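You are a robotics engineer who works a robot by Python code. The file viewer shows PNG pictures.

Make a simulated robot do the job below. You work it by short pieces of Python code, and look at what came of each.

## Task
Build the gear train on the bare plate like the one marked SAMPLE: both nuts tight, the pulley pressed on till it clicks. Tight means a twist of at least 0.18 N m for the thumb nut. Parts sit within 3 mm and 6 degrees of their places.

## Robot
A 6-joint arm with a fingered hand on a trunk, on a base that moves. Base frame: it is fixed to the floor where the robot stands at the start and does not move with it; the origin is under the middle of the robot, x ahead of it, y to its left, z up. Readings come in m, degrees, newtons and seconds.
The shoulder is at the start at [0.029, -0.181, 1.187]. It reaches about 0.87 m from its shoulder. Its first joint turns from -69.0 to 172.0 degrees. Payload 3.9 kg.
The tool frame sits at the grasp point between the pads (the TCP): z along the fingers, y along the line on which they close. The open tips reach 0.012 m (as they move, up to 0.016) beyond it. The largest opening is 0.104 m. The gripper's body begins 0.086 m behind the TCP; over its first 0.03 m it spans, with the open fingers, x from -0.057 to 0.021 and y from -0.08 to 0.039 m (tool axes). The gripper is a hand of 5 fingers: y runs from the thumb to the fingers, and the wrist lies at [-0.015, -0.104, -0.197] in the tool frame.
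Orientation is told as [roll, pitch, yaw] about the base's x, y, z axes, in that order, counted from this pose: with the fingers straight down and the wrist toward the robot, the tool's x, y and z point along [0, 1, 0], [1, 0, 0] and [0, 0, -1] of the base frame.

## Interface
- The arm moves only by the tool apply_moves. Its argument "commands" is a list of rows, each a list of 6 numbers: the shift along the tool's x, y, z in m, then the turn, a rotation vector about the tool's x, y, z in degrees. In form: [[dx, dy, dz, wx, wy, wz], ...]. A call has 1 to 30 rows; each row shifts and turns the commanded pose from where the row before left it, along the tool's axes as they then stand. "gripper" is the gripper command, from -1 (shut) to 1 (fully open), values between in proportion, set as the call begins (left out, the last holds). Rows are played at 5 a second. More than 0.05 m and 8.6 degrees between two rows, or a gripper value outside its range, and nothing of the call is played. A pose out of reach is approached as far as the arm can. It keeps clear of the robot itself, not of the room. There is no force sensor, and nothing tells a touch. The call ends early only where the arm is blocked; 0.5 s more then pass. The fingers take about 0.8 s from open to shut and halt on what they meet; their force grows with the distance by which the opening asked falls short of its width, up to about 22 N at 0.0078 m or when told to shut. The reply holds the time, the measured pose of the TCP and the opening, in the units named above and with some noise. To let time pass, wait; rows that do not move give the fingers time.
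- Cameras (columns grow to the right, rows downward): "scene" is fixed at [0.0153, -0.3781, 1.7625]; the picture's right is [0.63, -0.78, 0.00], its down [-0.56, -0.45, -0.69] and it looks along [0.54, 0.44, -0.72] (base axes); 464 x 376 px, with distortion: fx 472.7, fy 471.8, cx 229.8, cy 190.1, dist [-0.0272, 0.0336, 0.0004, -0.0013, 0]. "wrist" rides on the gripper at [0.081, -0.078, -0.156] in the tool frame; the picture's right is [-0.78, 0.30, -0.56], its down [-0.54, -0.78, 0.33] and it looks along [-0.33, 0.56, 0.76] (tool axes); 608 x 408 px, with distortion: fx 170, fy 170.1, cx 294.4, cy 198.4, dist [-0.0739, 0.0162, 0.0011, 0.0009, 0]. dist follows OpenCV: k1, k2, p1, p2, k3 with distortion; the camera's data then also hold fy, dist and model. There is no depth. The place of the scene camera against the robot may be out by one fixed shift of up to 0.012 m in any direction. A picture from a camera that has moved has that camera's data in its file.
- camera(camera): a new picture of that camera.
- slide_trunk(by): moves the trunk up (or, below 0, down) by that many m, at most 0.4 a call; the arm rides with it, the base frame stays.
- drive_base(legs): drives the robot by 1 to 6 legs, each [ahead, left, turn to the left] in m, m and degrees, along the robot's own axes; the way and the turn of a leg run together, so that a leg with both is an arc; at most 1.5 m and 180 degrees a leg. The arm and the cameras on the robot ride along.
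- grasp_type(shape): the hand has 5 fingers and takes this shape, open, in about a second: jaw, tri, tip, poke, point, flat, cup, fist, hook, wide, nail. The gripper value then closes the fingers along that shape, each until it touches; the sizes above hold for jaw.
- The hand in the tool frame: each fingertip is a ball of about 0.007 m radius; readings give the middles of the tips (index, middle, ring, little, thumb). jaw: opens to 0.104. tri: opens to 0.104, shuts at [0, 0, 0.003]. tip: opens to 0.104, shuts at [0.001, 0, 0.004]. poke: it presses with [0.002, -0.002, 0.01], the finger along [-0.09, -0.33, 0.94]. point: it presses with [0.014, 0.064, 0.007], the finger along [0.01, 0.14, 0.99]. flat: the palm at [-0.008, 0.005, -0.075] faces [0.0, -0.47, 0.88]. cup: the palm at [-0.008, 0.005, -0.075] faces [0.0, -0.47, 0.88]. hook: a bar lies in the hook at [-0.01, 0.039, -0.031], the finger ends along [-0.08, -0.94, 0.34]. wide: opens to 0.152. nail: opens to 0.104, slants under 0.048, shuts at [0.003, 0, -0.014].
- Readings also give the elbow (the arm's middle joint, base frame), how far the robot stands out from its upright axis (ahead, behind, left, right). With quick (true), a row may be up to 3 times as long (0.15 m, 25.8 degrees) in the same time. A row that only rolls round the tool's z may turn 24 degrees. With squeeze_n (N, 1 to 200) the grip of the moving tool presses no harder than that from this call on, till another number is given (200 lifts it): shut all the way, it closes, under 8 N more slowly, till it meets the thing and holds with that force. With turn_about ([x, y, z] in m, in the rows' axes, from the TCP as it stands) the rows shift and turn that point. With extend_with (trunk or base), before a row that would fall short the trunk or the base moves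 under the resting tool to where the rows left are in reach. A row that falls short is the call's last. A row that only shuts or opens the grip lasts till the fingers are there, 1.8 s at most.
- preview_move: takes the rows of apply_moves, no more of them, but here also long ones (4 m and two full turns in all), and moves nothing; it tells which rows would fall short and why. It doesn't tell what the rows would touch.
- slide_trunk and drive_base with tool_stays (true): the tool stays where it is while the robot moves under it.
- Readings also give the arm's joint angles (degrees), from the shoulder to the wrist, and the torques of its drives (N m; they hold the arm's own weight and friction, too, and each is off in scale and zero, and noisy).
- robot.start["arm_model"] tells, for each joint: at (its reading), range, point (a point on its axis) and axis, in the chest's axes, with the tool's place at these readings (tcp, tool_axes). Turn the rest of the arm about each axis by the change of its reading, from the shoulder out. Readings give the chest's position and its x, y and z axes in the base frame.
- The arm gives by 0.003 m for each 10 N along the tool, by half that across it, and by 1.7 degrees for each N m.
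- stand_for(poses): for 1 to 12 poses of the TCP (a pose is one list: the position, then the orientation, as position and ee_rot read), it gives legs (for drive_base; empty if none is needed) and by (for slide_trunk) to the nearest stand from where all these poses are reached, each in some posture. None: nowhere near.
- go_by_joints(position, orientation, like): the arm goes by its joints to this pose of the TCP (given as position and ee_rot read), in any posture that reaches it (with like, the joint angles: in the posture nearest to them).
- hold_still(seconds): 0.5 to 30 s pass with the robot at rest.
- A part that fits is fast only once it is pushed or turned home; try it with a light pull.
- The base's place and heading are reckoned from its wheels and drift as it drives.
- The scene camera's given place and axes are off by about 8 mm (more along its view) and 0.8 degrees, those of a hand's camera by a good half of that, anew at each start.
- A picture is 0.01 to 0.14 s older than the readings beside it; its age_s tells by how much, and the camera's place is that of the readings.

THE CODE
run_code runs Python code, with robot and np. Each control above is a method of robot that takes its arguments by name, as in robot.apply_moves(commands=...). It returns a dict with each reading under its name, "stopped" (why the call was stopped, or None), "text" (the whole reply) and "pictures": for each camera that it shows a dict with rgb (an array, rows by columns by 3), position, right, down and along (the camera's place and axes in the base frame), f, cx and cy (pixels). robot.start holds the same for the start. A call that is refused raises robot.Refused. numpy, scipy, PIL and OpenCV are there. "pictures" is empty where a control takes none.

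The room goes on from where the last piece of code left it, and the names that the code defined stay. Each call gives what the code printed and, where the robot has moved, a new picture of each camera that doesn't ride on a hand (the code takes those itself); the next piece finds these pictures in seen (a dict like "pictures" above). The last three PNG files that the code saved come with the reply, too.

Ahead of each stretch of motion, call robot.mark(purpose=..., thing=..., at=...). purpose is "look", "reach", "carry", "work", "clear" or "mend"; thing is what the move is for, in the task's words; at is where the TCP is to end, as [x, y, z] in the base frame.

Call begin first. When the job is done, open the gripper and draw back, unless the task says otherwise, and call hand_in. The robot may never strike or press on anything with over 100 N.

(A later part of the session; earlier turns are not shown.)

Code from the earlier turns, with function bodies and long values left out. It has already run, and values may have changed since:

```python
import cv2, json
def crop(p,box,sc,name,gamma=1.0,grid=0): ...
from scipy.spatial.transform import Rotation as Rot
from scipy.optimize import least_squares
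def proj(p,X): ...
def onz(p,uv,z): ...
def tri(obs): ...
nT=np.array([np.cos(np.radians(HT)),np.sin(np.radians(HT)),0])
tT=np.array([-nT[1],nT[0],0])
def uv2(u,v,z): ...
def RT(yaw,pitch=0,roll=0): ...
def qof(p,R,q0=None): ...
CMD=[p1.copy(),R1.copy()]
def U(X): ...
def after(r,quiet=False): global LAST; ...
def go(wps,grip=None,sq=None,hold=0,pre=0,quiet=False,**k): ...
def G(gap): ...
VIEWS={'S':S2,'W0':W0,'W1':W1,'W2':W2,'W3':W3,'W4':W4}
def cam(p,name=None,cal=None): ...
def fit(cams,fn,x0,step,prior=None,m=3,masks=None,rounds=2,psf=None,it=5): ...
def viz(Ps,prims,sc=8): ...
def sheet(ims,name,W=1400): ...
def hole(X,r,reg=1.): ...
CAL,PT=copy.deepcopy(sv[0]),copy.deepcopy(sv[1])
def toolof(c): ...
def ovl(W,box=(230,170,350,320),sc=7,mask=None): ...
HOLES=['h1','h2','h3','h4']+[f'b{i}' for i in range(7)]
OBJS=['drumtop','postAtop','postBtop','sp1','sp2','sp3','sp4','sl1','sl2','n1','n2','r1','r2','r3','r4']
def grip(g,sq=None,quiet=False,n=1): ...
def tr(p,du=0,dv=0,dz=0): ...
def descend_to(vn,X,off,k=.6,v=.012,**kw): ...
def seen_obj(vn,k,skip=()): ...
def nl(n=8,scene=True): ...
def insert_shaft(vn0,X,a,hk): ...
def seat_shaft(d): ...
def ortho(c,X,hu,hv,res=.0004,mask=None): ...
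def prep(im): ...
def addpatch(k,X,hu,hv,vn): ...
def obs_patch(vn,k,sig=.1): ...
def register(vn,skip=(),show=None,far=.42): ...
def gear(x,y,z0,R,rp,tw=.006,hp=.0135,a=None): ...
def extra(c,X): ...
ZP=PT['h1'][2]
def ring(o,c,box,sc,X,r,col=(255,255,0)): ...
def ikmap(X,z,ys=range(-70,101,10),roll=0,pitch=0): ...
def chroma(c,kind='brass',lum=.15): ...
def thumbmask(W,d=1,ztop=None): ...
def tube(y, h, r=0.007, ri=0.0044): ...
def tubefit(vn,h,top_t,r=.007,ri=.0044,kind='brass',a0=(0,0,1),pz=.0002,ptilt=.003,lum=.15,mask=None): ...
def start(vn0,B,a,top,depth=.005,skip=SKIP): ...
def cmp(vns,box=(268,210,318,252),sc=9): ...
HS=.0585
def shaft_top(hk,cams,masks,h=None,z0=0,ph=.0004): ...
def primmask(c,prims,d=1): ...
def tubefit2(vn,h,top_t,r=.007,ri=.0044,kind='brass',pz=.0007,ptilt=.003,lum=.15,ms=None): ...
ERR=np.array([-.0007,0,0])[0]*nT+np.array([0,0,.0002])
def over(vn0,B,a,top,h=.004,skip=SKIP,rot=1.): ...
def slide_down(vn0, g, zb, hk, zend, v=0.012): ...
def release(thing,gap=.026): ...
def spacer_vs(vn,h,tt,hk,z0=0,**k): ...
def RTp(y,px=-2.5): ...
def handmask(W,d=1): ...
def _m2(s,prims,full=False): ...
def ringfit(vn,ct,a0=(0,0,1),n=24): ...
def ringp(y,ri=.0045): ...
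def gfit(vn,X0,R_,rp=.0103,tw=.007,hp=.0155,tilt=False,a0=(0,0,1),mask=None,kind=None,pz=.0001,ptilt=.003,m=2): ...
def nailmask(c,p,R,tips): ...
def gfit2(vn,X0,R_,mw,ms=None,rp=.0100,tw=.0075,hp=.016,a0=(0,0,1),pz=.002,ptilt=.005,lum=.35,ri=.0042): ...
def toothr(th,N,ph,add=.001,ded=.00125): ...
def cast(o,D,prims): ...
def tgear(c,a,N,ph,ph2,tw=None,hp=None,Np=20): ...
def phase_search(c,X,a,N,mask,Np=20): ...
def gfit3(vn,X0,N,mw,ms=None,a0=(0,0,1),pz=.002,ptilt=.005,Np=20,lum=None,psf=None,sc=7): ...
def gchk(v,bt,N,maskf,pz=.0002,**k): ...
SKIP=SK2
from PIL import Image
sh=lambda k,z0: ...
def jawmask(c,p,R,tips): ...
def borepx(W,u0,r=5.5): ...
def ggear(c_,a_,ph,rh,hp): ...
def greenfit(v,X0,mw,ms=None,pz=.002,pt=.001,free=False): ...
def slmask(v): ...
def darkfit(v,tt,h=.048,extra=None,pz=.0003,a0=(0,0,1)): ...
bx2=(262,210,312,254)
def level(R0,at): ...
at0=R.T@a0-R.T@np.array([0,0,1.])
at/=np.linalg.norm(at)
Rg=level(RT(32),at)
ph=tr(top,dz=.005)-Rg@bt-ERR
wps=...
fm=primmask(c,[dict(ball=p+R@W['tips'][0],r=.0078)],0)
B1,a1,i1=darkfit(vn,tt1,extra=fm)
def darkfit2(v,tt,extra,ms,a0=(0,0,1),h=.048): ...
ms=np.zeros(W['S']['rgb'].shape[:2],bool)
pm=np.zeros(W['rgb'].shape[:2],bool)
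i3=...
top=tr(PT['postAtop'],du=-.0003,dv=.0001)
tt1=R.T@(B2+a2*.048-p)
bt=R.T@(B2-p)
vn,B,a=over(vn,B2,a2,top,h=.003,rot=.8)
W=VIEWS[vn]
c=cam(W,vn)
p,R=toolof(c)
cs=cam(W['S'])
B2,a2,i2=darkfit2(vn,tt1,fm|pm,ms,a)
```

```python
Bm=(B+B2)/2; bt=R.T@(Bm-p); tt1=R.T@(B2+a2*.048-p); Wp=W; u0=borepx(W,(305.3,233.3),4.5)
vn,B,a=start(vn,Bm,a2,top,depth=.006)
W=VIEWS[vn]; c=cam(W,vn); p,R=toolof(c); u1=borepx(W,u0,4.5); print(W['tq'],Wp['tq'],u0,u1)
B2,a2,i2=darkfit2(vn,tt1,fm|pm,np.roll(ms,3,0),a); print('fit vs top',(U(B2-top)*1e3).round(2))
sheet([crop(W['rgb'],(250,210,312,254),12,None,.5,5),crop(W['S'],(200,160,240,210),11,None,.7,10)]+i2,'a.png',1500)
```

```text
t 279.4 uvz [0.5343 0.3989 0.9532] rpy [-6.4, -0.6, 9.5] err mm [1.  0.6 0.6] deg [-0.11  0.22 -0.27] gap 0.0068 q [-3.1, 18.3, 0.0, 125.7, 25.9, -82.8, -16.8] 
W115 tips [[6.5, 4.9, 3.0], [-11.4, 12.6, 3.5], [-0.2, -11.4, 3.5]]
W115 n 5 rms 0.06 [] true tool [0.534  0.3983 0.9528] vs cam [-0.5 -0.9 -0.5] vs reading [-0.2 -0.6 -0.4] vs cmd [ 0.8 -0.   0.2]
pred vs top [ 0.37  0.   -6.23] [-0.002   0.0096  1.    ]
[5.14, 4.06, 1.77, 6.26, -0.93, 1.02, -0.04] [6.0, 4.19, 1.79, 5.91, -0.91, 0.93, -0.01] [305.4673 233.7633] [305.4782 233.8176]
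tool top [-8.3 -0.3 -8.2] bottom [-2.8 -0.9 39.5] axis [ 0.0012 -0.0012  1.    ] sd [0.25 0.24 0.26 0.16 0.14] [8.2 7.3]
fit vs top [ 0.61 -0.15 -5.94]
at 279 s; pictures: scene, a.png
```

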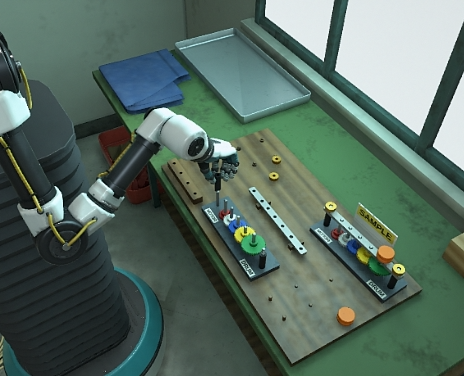

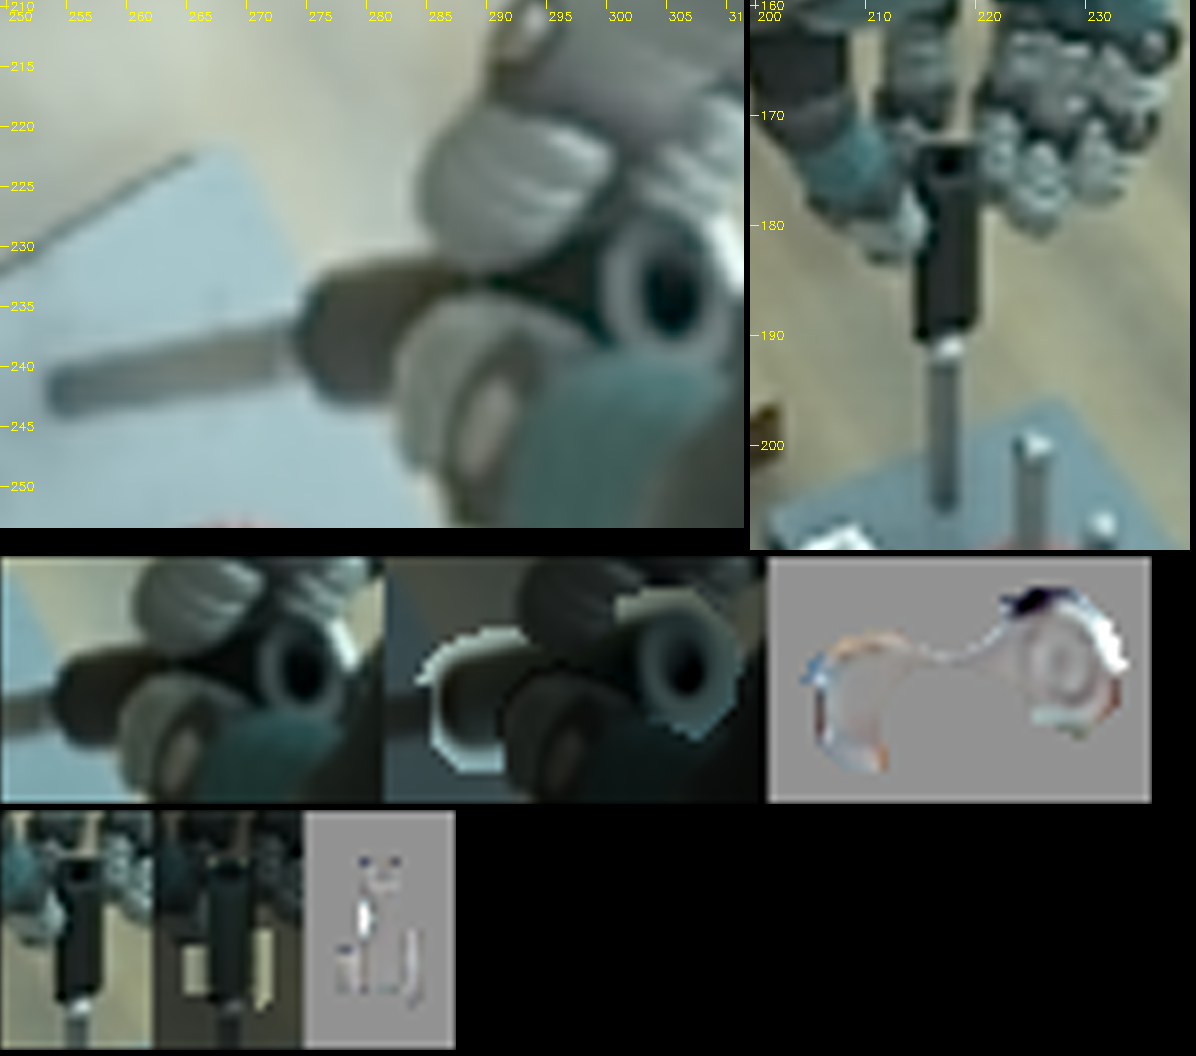

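```python
OBJS.remove('postAtop')
g=B+a2*.036
vn=slide_down(vn,g,B[2],'postA',ZP+.0003,v=.013)
W=VIEWS[vn]; c=cam(W,vn); p,R=toolof(c); pb=U(p+R@bt-PT['postA'])*1e3; print('pred base',pb.round(1),W['tq'])
assert pb[2]<2.5
Wd=W
release('black sleeve',.026)
go([(tr(CMD[0],dz=.01),CMD[1],.008),(tr(CMD[0],dz=.053),RT(28),.02)],quiet=True)
vn,W=nl(); c=register(vn,skip=SKIP); cs=cam(W['S'])
sheet([ovl(Wd,(245,185,335,275),5),ovl(W,(215,165,365,345),5),crop(W['S'],(195,160,315,290),6,None,.7,10)],'a.png',2000)
```

```text
off axis [0.1 0.1] down 61.0
t 281.3 uvz [0.5346 0.3979 0.8918] rpy [-6.3, -0.6, 9.5] err mm [ 1.5 -0.5  0.3] deg [-0.03  0.27 -0.27] gap 0.0086 q [-6.0, 14.8, 0.0, 117.3, 23.7, -73.1, -22.6] 
W116 tips [[6.5, 4.9, 3.0], [-10.8, 12.9, 4.1], [-0.1, -12.4, 2.1]]
W116 n 6 rms 0.16 [] true tool [0.534  0.3984 0.8918] vs cam [ 0.5 -0.8  0.7] vs reading [-0.6  0.6  0. ] vs cmd [0.8 0.1 0.3]
pred base [-0.1  0.3  0.3] [5.16, 3.92, 1.79, 6.35, -1.09, 1.04, -0.08]
W117 tips [[5.3, 19.6, 4.0], [-11.6, 19.0, 3.9], [0.2, -20.7, 2.6]]
W117 n 5 rms 0.13 [] true tool [0.5337 0.398  0.9458] vs cam [-1.3 -0.7 -0.4] vs reading [ 0.7 -0.3  0.3] vs cmd [ 0.6 -0.4  1.3]
at 284 s; pictures: scene, a.png
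```

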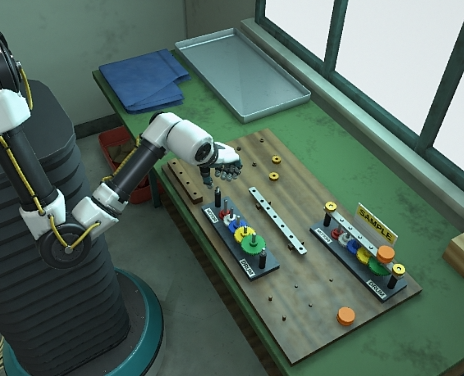

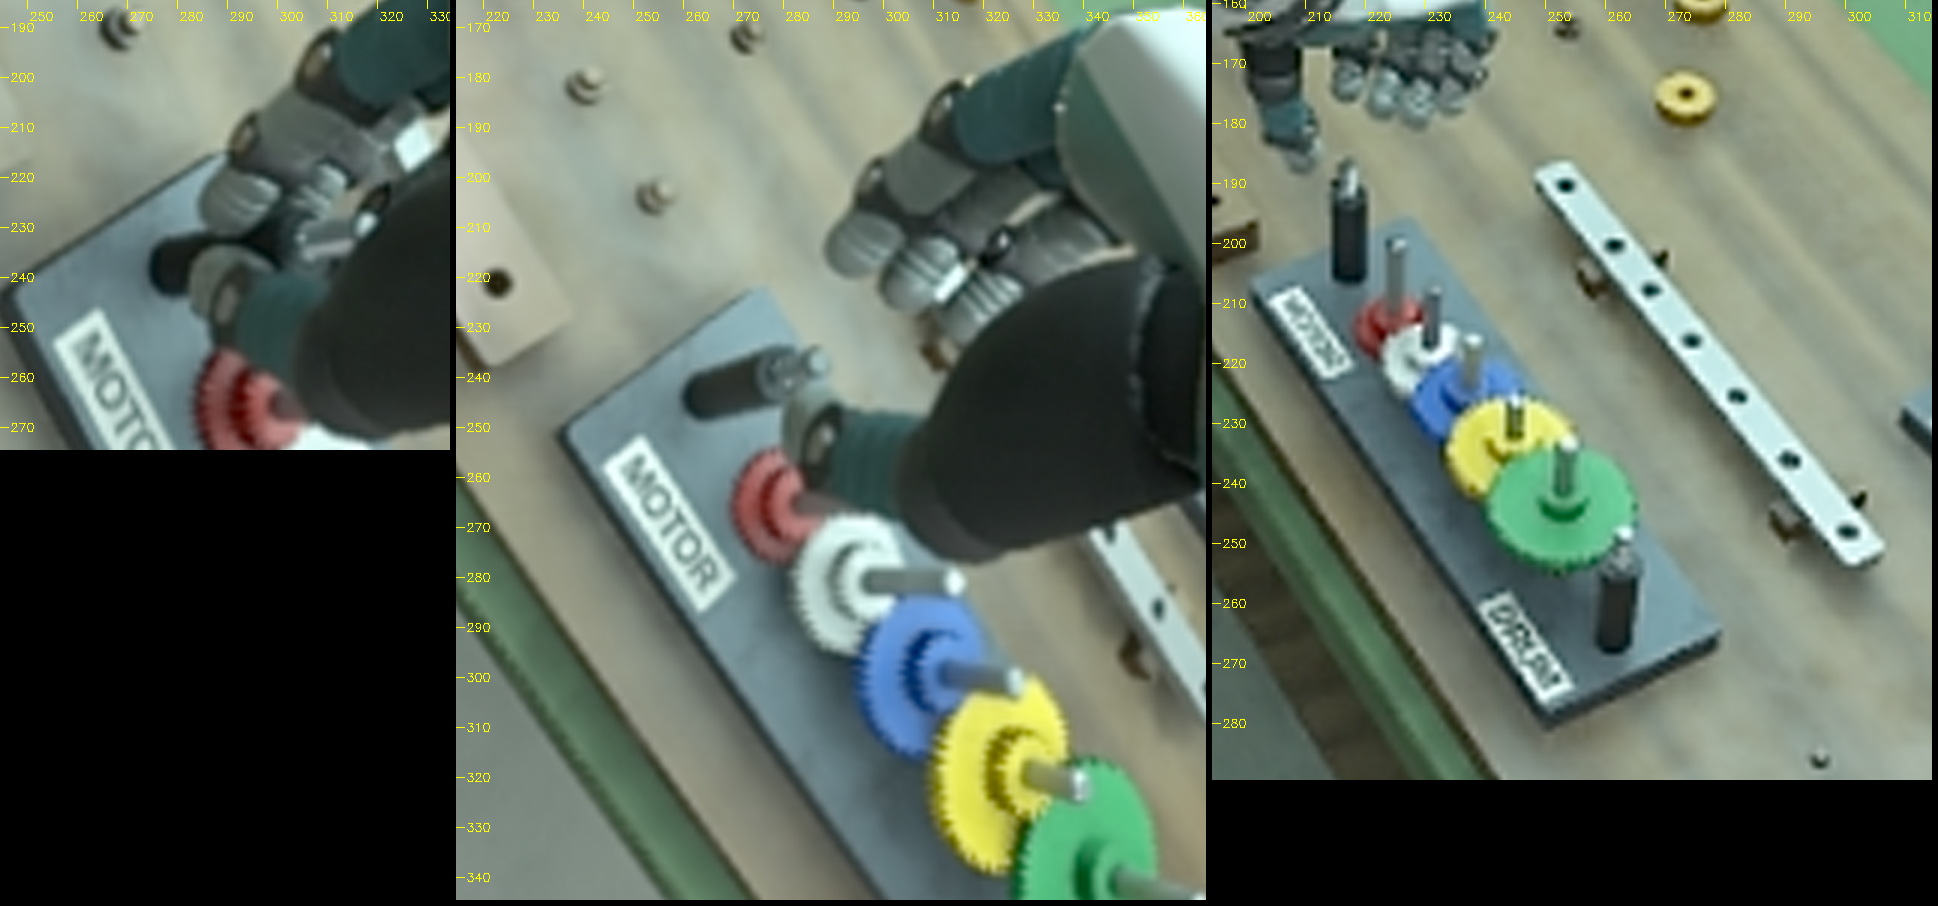

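```python
def blob(Wp_,u0,r=3.2):
    im=Wp_['rgb'].min(2); yy,xx=np.mgrid[:im.shape[0],:im.shape[1]]; u=np.array(u0,float)
    for _ in range(4):
        m=(xx-u[0])**2+(yy-u[1])**2<r*r; w=np.clip(im-.5*(im[m].max()+im[m].min()),0,None)*m; u=np.array([(w*xx).sum(),(w*yy).sum()])/w.sum()
    return u
ims=[]
for k in ['h1','h2','h3','h4','drum']:
    T=tr(PT[k],dz=HS) if k!='drum' else PT['drumtop']; row=[]
    for v in ['W95','W102','W106','W107','W109','W113','W115','W117']:
        c_=cam(VIEWS[v],v); u=proj(c_,T)[0]
        if not(8<u[0]<600 and 8<u[1]<400) or (v=='W95' and k=='drum'): continue
        o=crop(VIEWS[v],(int(u[0])-7,int(u[1])-7,int(u[0])+8,int(u[1])+8),10,None,.9); th=np.linspace(0,6.3,30)
        for r_ in (.0035,): 
            pts=proj(c_,T+np.c_[np.cos(th),np.sin(th),0*th]*r_); cv2.polylines(o,[((pts-[int(u[0])-7,int(u[1])-7]+.5)*10).astype(np.int32)],True,(255,0,0),1)
        cv2.putText(o,k+' '+v,(2,12),0,.4,(255,255,0),1); row.append(o)
    ims+=row+[np.zeros((150,max(1,(8-len(row))*156-6),3),np.uint8)]*(len(row)<8)
sheet(ims,'a.png',1250)
print([ (k,U(PT[k])) for k in HOLES])
```

```text
[('b0', array([0.6422, 0.3861, 0.8579])), ('b1', array([0.642 , 0.3453, 0.858 ])), ('b2', array([0.6418, 0.3164, 0.8579])), ('b3', array([0.6416, 0.2845, 0.8579])), ('b4', array([0.6414, 0.2495, 0.8579])), ('b5', array([0.6412, 0.2116, 0.8579])), ('b6', array([0.641 , 0.1712, 0.8579]))]
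at 284 s; pictures: a.png
```

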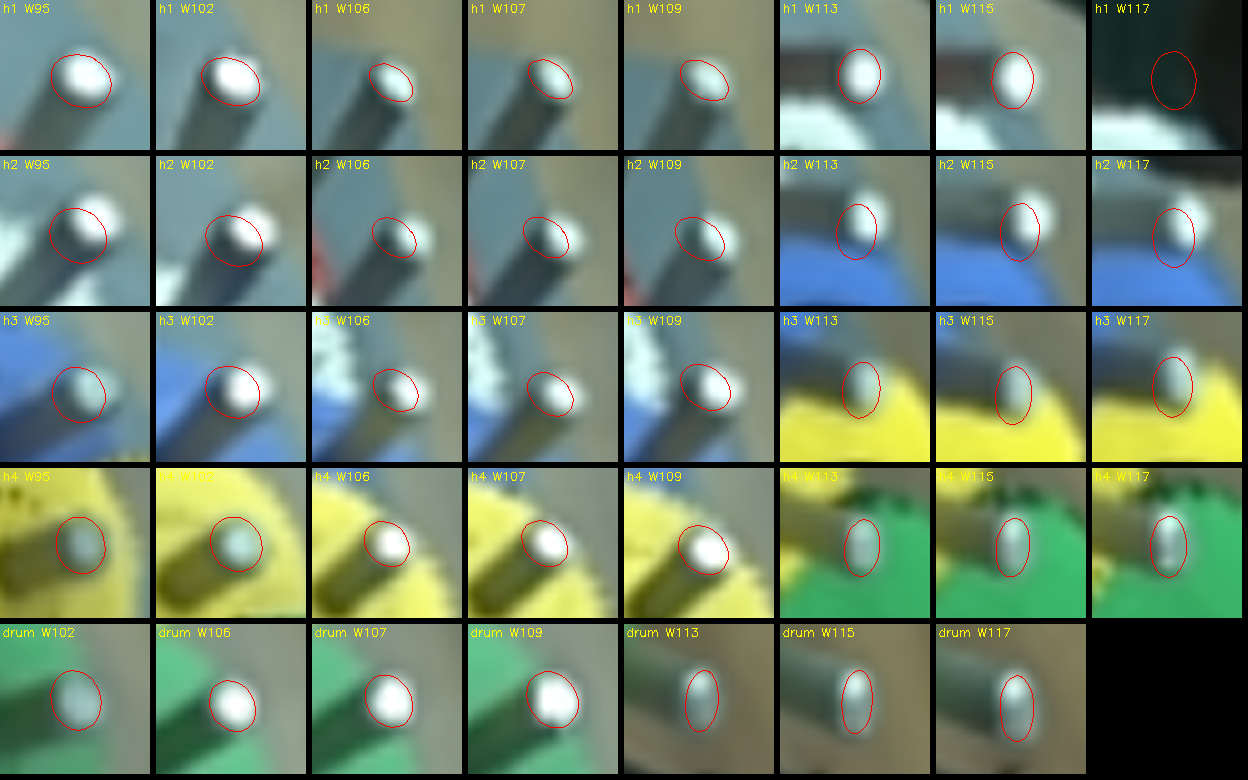

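```python
for k,vs in [('h1',['W95','W102','W109','W113','W115']),('h2',['W95','W102','W106','W109','W113','W115','W117']),('h3',['W102','W106','W109']),('h4',['W102','W106','W107','W109']),('drum',['W106','W107','W109'])]:
    T=tr(PT[k],dz=HS) if k!='drum' else PT['drumtop']; obs=[]
    for v in vs:
        c_=cam(VIEWS[v],v); obs.append((c_,blob(VIEWS[v],proj(c_,T)[0])))
    Xs=np.array([onz(c_,u,T[2])[0] for c_,u in obs]); print(k,(U(Xs-T)*1e3)[:,:2].round(1).tolist(),'mean',(U(Xs-T)*1e3).mean(0).round(1),'tri',(U(tri(obs)[0]-T)*1e3).round(1))
o=[]
for v in ['W83','W84','W92','W99']:
    im,_=ortho(cam(VIEWS[v],v),(PT['b0']+PT['b6'])/2,.03,.13,res=.0002); o.append(np.clip(im,0,255).astype(np.uint8))
sheet(o,'a.png',1400)
```

```text
h1 [[1.2, 0.2], [1.2, 0.5], [1.4, 0.7], [0.9, -0.4], [1.3, -0.6]] mean [1.2 0.1 0. ] tri [ 0.7 -0.1  0.9]
h2 [[3.6, 0.3], [3.4, 0.5], [3.8, 0.9], [3.3, 0.7], [3.1, -0.0], [3.2, -0.3], [3.7, -0.4]] mean [3.4 0.2 0. ] tri [3.  0.2 0.8]
h3 [[2.4, -0.4], [2.7, -0.1], [2.4, -0.0]] mean [ 2.5 -0.2  0. ] tri [ 2.  -0.5  0.8]
h4 [[1.3, -0.3], [1.5, 0.0], [1.5, 0.1], [1.4, -0.2]] mean [ 1.4 -0.1  0. ] tri [ 1.  -0.3  0.7]
drum [[0.7, 0.1], [0.8, -0.1], [0.6, -0.1]] mean [ 0.7 -0.   0. ] tri [-1.5 -0.7  3.2]
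at 284 s; pictures: a.png
```

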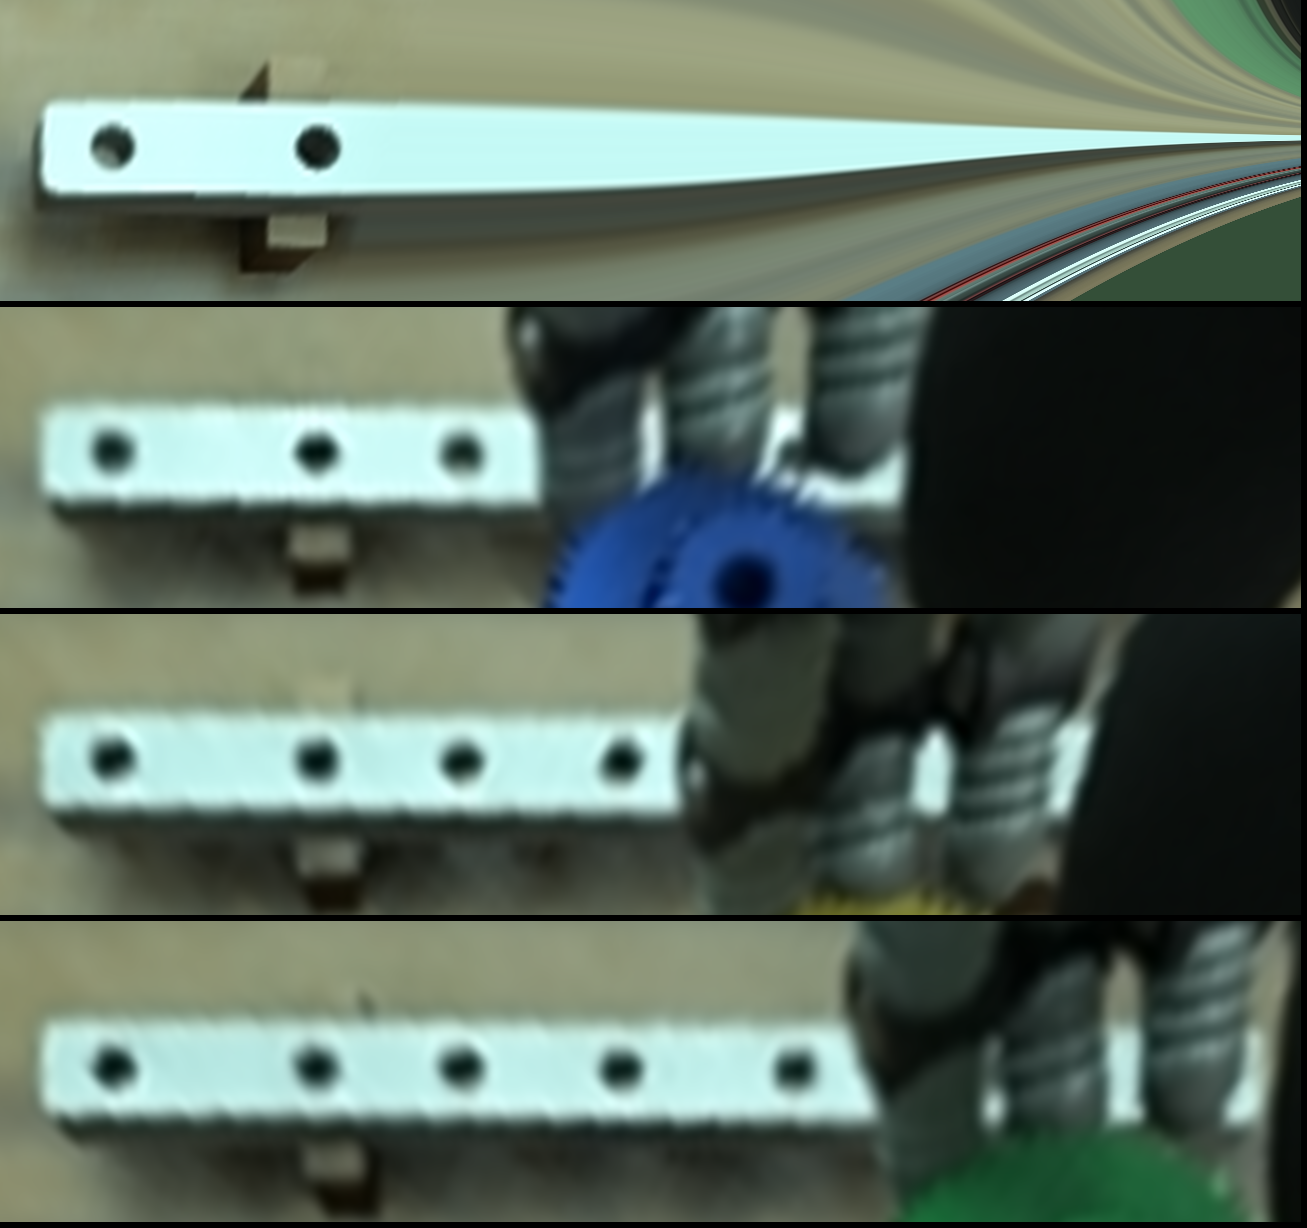

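```python
BC=(PT['b0']+PT['b6'])/2; Rg=RT(-.3); pg=tr(BC,dz=-.003)-Rg@np.array([-.002,-.0005,.0037])
robot.mark(purpose='reach',thing='bridge bar',at=pg.tolist())
after(robot.grasp_type(shape='tri'))
go([(uv2(.60,.35,.945),RT(12),.03),(tr(pg,du=-.003,dv=.006,dz=.05),Rg,.03),(tr(pg,dz=.024),Rg,.018)],grip=G(.036))
vn,W=nl(); c=register(vn,skip=SKIP); p,R=toolof(c); cs=cam(W['S']); print(W['tips']*1e3)
Image.fromarray(crop(W,(140,90,440,380),4,None,.7,20)).save('a.png')
```

```text
t 284.8 uvz [0.5332 0.3982 0.9452] rpy [0.1, -0.2, 5.8] err mm [ 0.  -0.2  0.7] deg [ 0.18 -0.13  0.  ] gap 0.1024 q [-3.0, 21.9, 0.0, 123.6, 31.5, -81.3, -9.7] 
t 287.2 uvz [0.6437 0.2813 0.8837] rpy [0.0, -0.1, -22.7] err mm [1.7 0.6 1.1] deg [-0.  -0.1 -0.2] gap 0.0362 q [11.5, 23.1, 0.0, 89.8, 20.3, -64.2, 4.5] 
W118 tips [[9.2, 25.4, 3.9], [-9.2, 25.9, 3.8], [0.0, -25.7, 3.0]]
W118 n 7 rms 0.09 [] true tool [0.6431 0.2805 0.8836] vs cam [-0.  -0.  -0.7] vs reading [-0.7 -0.8 -0.1] vs cmd [ 1.  -0.2  0.9]
[[  9.2  25.4   3.9]
 [ -9.2  25.9   3.8]
 [-24.5  -7.2 -54.9]
 [-35.7  -9.1 -62.4]
 [  0.  -25.7   3. ]]
at 287 s; pictures: scene, a.png
```

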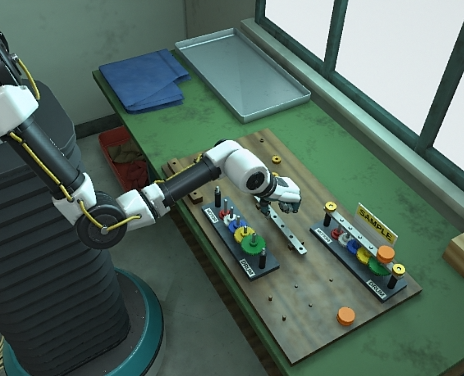

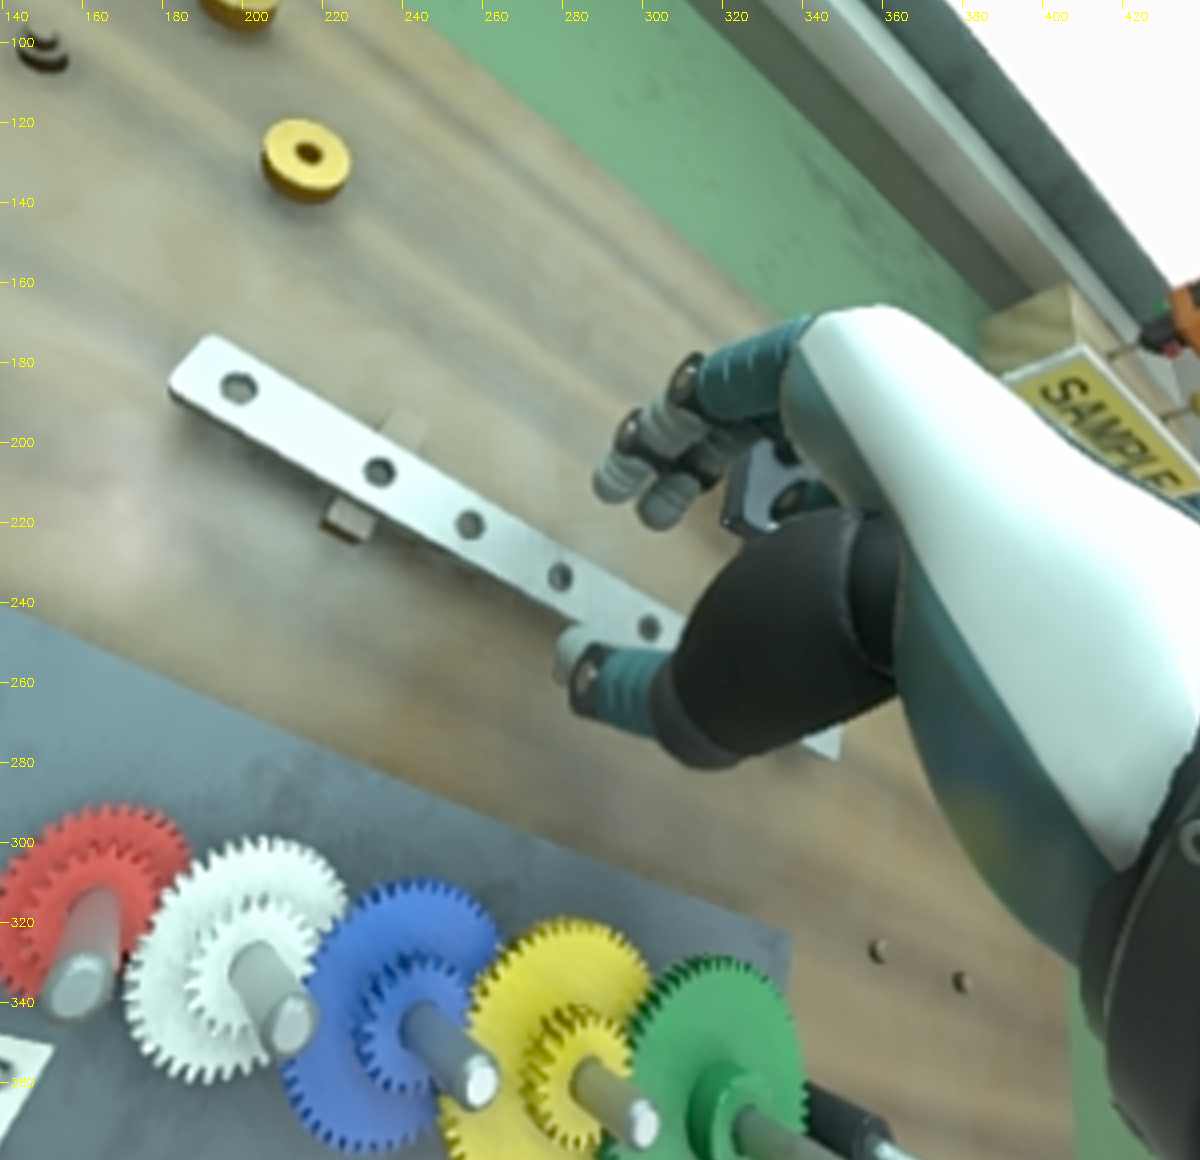

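```python
o=[];th=np.linspace(0,6.3,40)
im,_=ortho(c,np.r_[((PT['h1']+PT['h4'])/2)[:2],ZP+HS],.012,.058,res=.0001); im=np.clip(im,0,255).astype(np.uint8).copy(); X0=(PT['h1']+PT['h4'])/2
for k in ['h1','h2','h3','h4']:
    d=U(PT[k]-X0); cv2.circle(im,(int(round((.058-d[1])/.0001)),int(round((.012-d[0])/.0001))),44,(255,0,0),1)
im2,_=ortho(c,BC,.02,.125,res=.0002); im2=np.clip(im2,0,255).astype(np.uint8).copy()
sheet([im,im2],'a.png',1300)
```

```text
at 287 s; pictures: a.png
```

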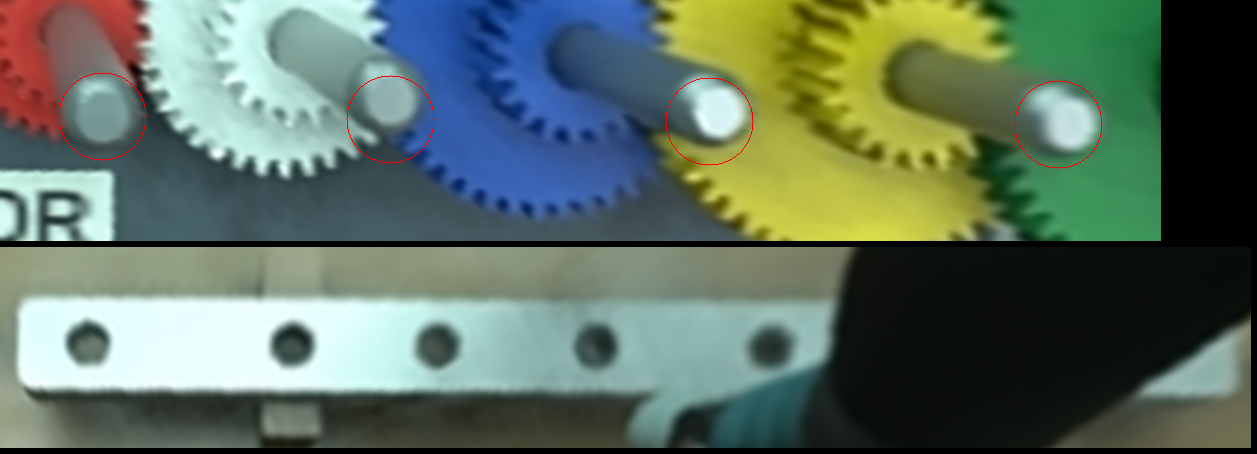

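```python
descend_to(vn,tr(BC,dz=-.003),(0,0,.0036),k=.8,v=.010)
vn,W=nl(4,False); v0=vn; c=register(vn,skip=SKIP); p,R=toolof(c); bt=R.T@(tr(BC,dz=-.003)-p); print('bar centre in tool',(bt*1e3).round(1))
assert abs(bt[0])<.003 and abs(bt[1])<.003 and .002<bt[2]<.0052
BH=np.array([PT[k] for k in HOLES]); BHt0=(BH-p)@R; HOLES0=list(HOLES); HOLES.clear()
grip(-1,10)
robot.mark(purpose='carry',thing='bridge bar',at=np.r_[((PT['postA']+PT['postB'])/2)[:2],ZP+.0546].tolist())
go([(tr(CMD[0],dz=.006),CMD[1],.004),(tr(CMD[0],dz=.028),CMD[1],.012)])
vn,W=nl(); c=register(vn,skip=SKIP); p,R=toolof(c); cs=cam(W['S']); print(W['tips']*1e3)
sheet([crop(VIEWS[v0],(160,130,400,310),3.5,None,.7,20),crop(W,(160,130,400,310),3.5,None,.7,20),crop(W['S'],(225,160,325,270),6,None,.7,10)],'a.png',1700)
```

```text
t 289.2 uvz [0.6392 0.2783 0.8585] rpy [0.0, -0.1, -22.7] err mm [-1.5 -0.5  0.7] deg [-0.  -0.1 -0.2] gap 0.0362 q [10.9, 22.2, 0.0, 86.0, 20.1, -60.1, 3.1] 
W119 tips [[9.2, 25.4, 3.9], [-9.2, 25.9, 3.8], [0.0, -25.7, 3.0]]
W119 n 5 rms 0.08 [] true tool [0.6407 0.2781 0.8581] vs cam [ 0.4  0.3 -0.4] vs reading [ 1.4 -0.1 -0.4] vs cmd [-0.1 -0.7  0.3]
bar centre in tool [0.5 0.9 3.2]
t 291.2 uvz [0.6394 0.2783 0.8587] rpy [0.0, -0.1, -22.7] err mm [-1.3 -0.5  0.9] deg [-0.  -0.1 -0.2] gap 0.0135 q [11.0, 22.2, 0.0, 86.1, 20.0, -60.2, 3.1] 
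t 292.6 uvz [0.6408 0.2788 0.8863] rpy [0.0, -0.1, -22.7] err mm [-0.  -0.   0.5] deg [-0.  -0.1 -0.2] gap 0.013 q [11.0, 23.8, 0.0, 90.7, 20.8, -64.5, 4.9] 
W120 tips [[9.3, 11.0, 3.6], [-9.2, 11.8, 4.0], [0.6, -17.1, 3.6]]
W120 n 3 rms 0.24 [] true tool [0.6413 0.2782 0.888 ] vs cam [-0.3  0.4  1.7] vs reading [ 0.6 -0.5  1.7] vs cmd [ 0.6 -0.6  2.2]
[[  9.3  11.    3.6]
 [ -9.2  11.8   4. ]
 [-24.9  -4.1 -64.8]
 [-36.9  -6.1 -69.8]
 [  0.6 -17.1   3.6]]
at 293 s; pictures: scene, a.png
```

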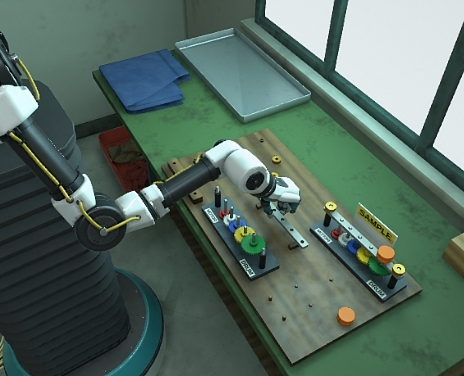

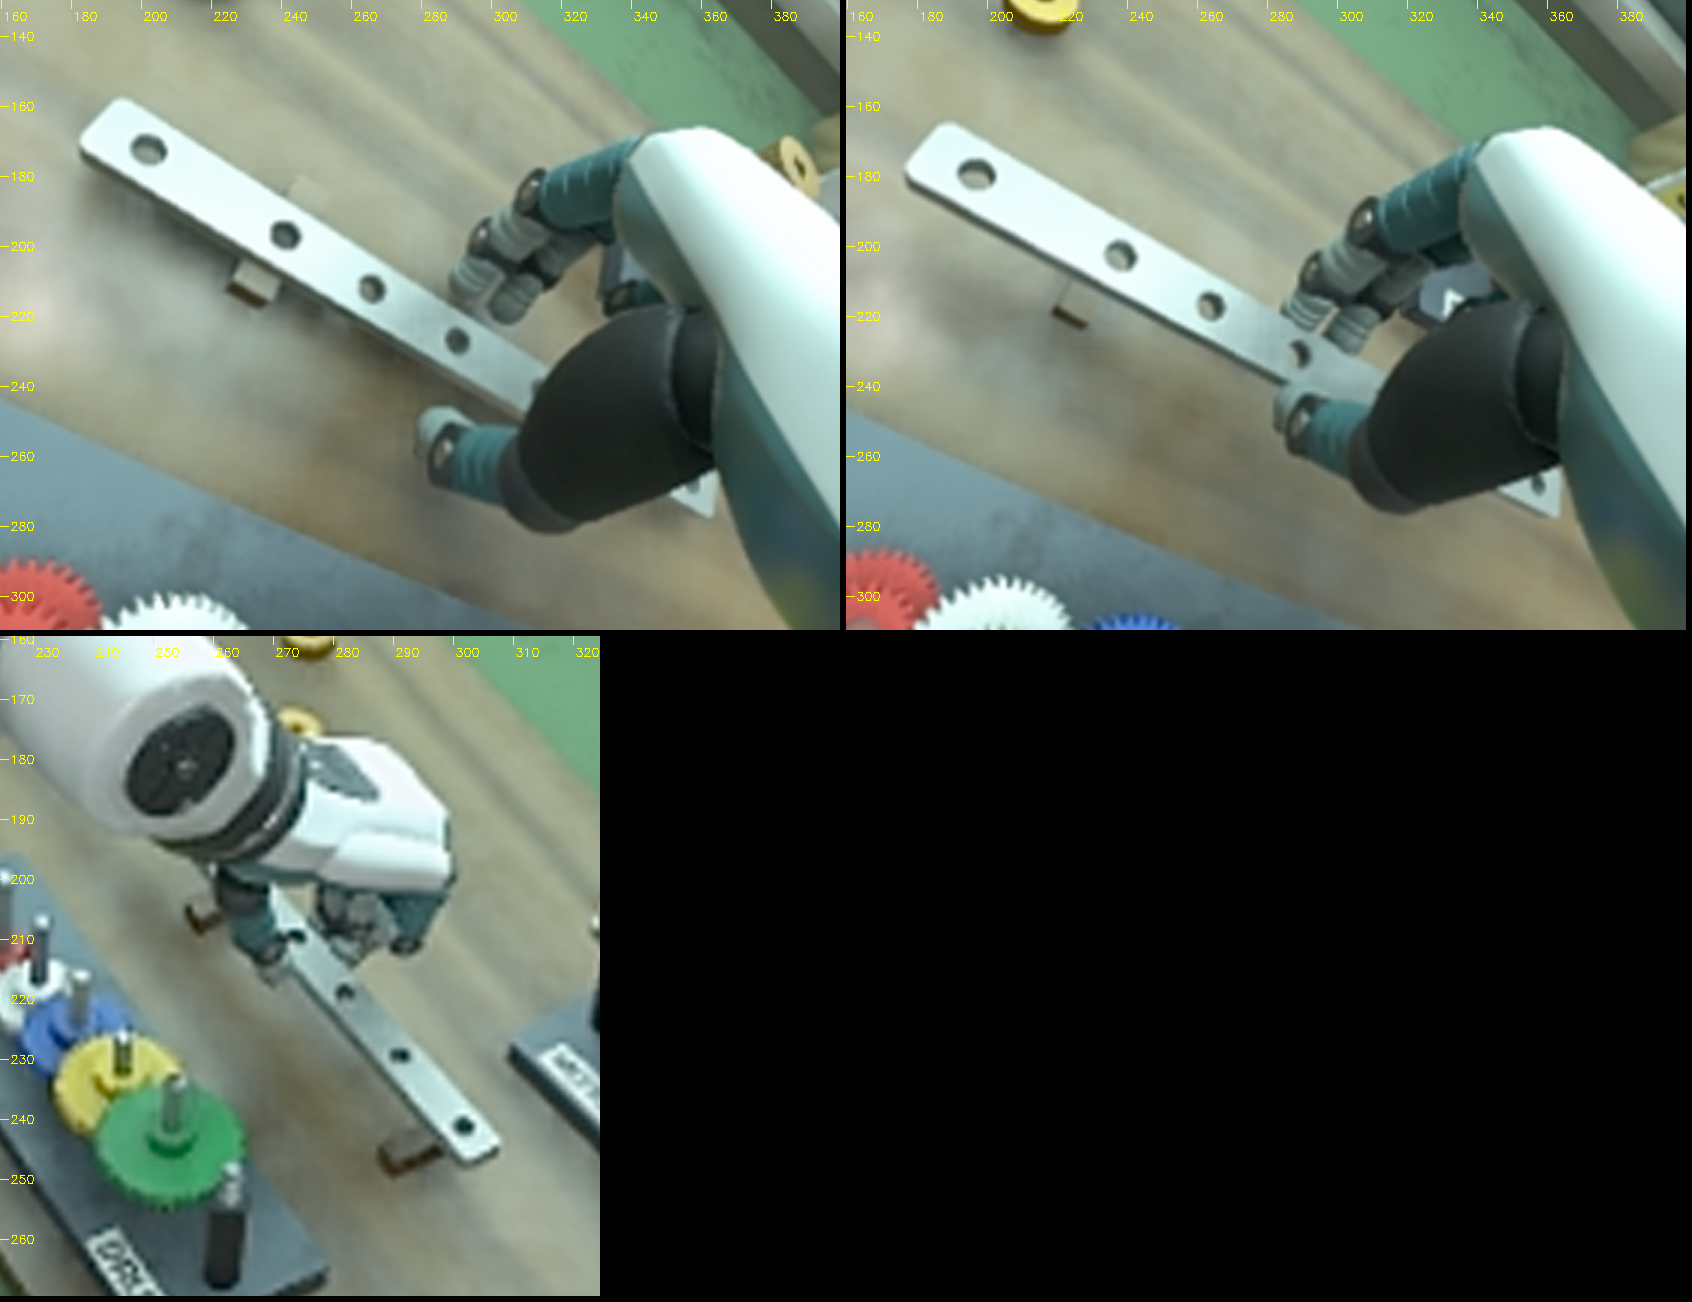

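```python
BS=(BH-BH.mean(0))@((BH[0]-BH[6])/np.linalg.norm(BH[0]-BH[6])); BS-= (BS[0]+BS[6])/2; print((BS*1e3).round(2), (U(np.array([PT[k] for k in ['postA','h1','h2','h3','h4','drum','postB']])-(PT['postA']+PT['postB'])/2)*1e3).round(2).tolist())
def holepx(c_,X_,mask=None,m=1.5,r=.0043):
    fn=lambda x:hole([x[0],x[1],X_[2]],r,.4); st=np.linalg.norm(X_-c_['position'])/c_['f']*.12
    x,s2,Ps,rms=fit([c_],fn,X_[:2],st,m=m,masks=[mask],rounds=3); return proj(c_,[x[0],x[1],X_[2]])[0],viz(Ps,fn(x),4)[0]
def barfit(v,C0,d0,wk=(0,1,2,3,6),sk=(4,5,6),pz=.001,pp=.01,mask=None,it=2):
    W_=VIEWS[v]; c_=cam(W_,v); cs_=cam(W_['S']); p_,R_=toolof(c_); C_,d_=np.array(C0),np.array(d0); U0=U(d0)
    for rep in range(it):
        obs=[];ims=[]
        for cc,ks,sg in((c_,wk,.12),(cs_,sk,.2)):
            for i in ks:
                u,im=holepx(cc,C_+BS[i]*d_,mask if cc is c_ else None); obs.append((cc,i,u,sg*(2 if (cc is c_ and i in(3,6)) else 1))); ims.append(im)
        dirn=lambda y:(lambda e:e/np.linalg.norm(e))(tT+y[3]*nT+[0,0,y[4]])
        res=lambda y:np.r_[np.concatenate([(proj(cc,y[:3]+BS[i]*dirn(y))[0]-u)/sg for cc,i,u,sg in obs]),(y[2]-C0[2])/pz,(y[4]-U0[2])/pp]
        o=least_squares(res,[*C_,U(d_)[0],d_[2]],loss='soft_l1',f_scale=2,x_scale=[1e-3]*3+[1e-2]*2); C_,d_=o.x[:3],dirn(o.x)
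    sd=np.sqrt(np.diag(np.linalg.inv(o.jac.T@o.jac)))
    print('bar in tool',(R_.T@(C_-p_)*1e3).round(1),(R_.T@d_).round(4),'dir',U(d_),'sd',(sd*1e3).round(2),'res',[(('w' if cc is c_ else 's')+str(i),(proj(cc,C_+BS[i]*d_)[0]-u).round(1).tolist()) for cc,i,u,sg in obs]); return C_,d_,ims
u_=[(197.3,179.3),(238.2,202.6),(263.8,216.8),(289.2,230.7),(357.6,267.8)]; z_=p[2]-.0002
Xs=np.array([onz(c,np.array(u),z_)[0] for u in u_]); d0=(Xs[0]-Xs[4])/np.linalg.norm(Xs[0]-Xs[4]); C0=Xs[1]-BS[1]*d0
Cb,db,ims=barfit(vn,C0,d0); sheet(ims,'a.png',1200)
```

```text
[ 107.48   66.59   37.69    5.79  -29.13  -67.02 -107.48] [[0.79, 107.63, 0.0], [0.36, 66.86, 0.0], [0.12, 37.98, 0.01], [-0.13, 6.11, 0.01], [-0.4, -28.8, 0.01], [-0.24, -66.68, 0.0], [-0.79, -107.63, 0.0]]
bar in tool [ 0.1 -3.5  1.1] [ 0.9994 -0.0358  0.0024] dir [-0.0263  0.9997 -0.002 ] sd [0.14 0.09 0.25 1.88 3.18] res [('w0', [0.0, -0.1]), ('w1', [-0.0, 0.1]), ('w2', [-0.1, 0.0]), ('w3', [0.3, 0.2]), ('w6', [-0.4, 0.4]), ('s4', [0.4, -0.6]), ('s5', [0.6, 0.0]), ('s6', [0.2, -0.7])]
at 293 s; pictures: a.png
```

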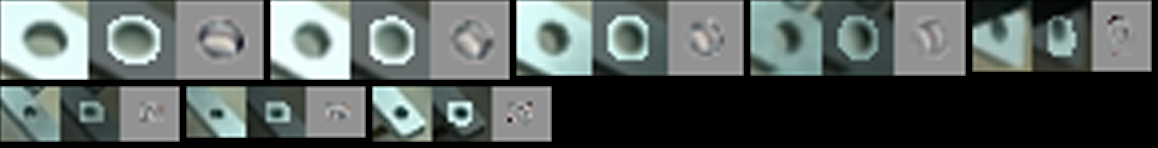

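```python
ct=R.T@(Cb-p); ct[2]=.0006; dt=R.T@db; dt[2]=0.001; dt/=np.linalg.norm(dt)
PM=(PT['postA']+PT['postB'])/2; PD=(PT['postA']-PT['postB']); PD/=np.linalg.norm(PD)
def barR(dt,Rref=None):
    R0=RT(0) if Rref is None else Rref; d0=R0@dt; ax=np.cross(d0,PD); return Rot.from_rotvec(ax/np.linalg.norm(ax)*np.arcsin(np.linalg.norm(ax))).as_matrix()@R0
Rg=barR(dt); Cg=np.r_[PM[:2],PT['drumtop'][2]+.006+.005]; ph=Cg-Rg@ct-ERR
print(qof(ph,Rg),qof(tr(ph,dz=.01),Rg))
go([(tr(ph,du=.07,dz=-.002),Rg,.025),(tr(ph,du=.02,dz=.009),Rg,.025),(tr(ph,dz=.007),Rg,.012),(ph,Rg,.004)])
vn,W=nl(); c=register(vn,skip=SKIP); p,R=toolof(c); cs=cam(W['S'])
Cb,db,ims=barfit(vn,p+R@ct,R@dt,sk=(5,6),pz=.0005,pp=.006)
def barerr(Cb,db):
    for i,k in((0,'postA'),(5,'drum'),(6,'postB')): print(k,(U(Cb+BS[i]*db-PT[k])*1e3).round(2),end='  ')
    print()
barerr(Cb,db)
sheet([crop(W,(160,140,400,320),4.5,None,.7,20),crop(W['S'],(195,160,295,280),6,None,.7,10)]+ims,'a.png',1700)
```

```text
(array([-11.,  39.,   0., 118.,  24., -67.,  25.]), 26.0, 0.0) (array([-11.,  40.,   0., 119.,  25., -68.,  27.]), 25.0, 0.0)
t 295.3 uvz [0.5413 0.2842 0.938 ] rpy [0.3, -0.1, -24.5] err mm [ 0.7  0.  -0. ] deg [ 0.24 -0.11  0.17] gap 0.013 q [-10.3, 38.7, 0.0, 118.5, 23.8, -68.1, 25.1] 
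W121 tips [[9.3, 11.0, 3.6], [-8.7, 11.2, 3.9], [0.6, -17.1, 3.6]]
W121 n 4 rms 0.04 [] true tool [0.5411 0.2831 0.9382] vs cam [-0.1 -0.5 -0. ] vs reading [-0.1 -1.1  0.2] vs cmd [ 0.6 -1.1  0.2]
bar in tool [ 0.4 -3.7  0.8] [0.9999 0.0027 0.0104] dir [ 0.0428  0.9991 -0.0068] sd [0.12 0.08 0.23 1.56 3.  ] res [('w0', [-0.0, -0.0]), ('w1', [0.1, 0.0]), ('w2', [-0.0, 0.0]), ('w3', [0.4, -0.1]), ('w6', [-0.5, -0.0]), ('s5', [-0.1, -0.1]), ('s6', [-0.1, -0.3])]
postA [ 4.93 -1.07 84.45]  drum [-1.51 -1.1  85.64]  postB [-2.68 -0.58 85.92]
at 295 s; pictures: scene, a.png
```

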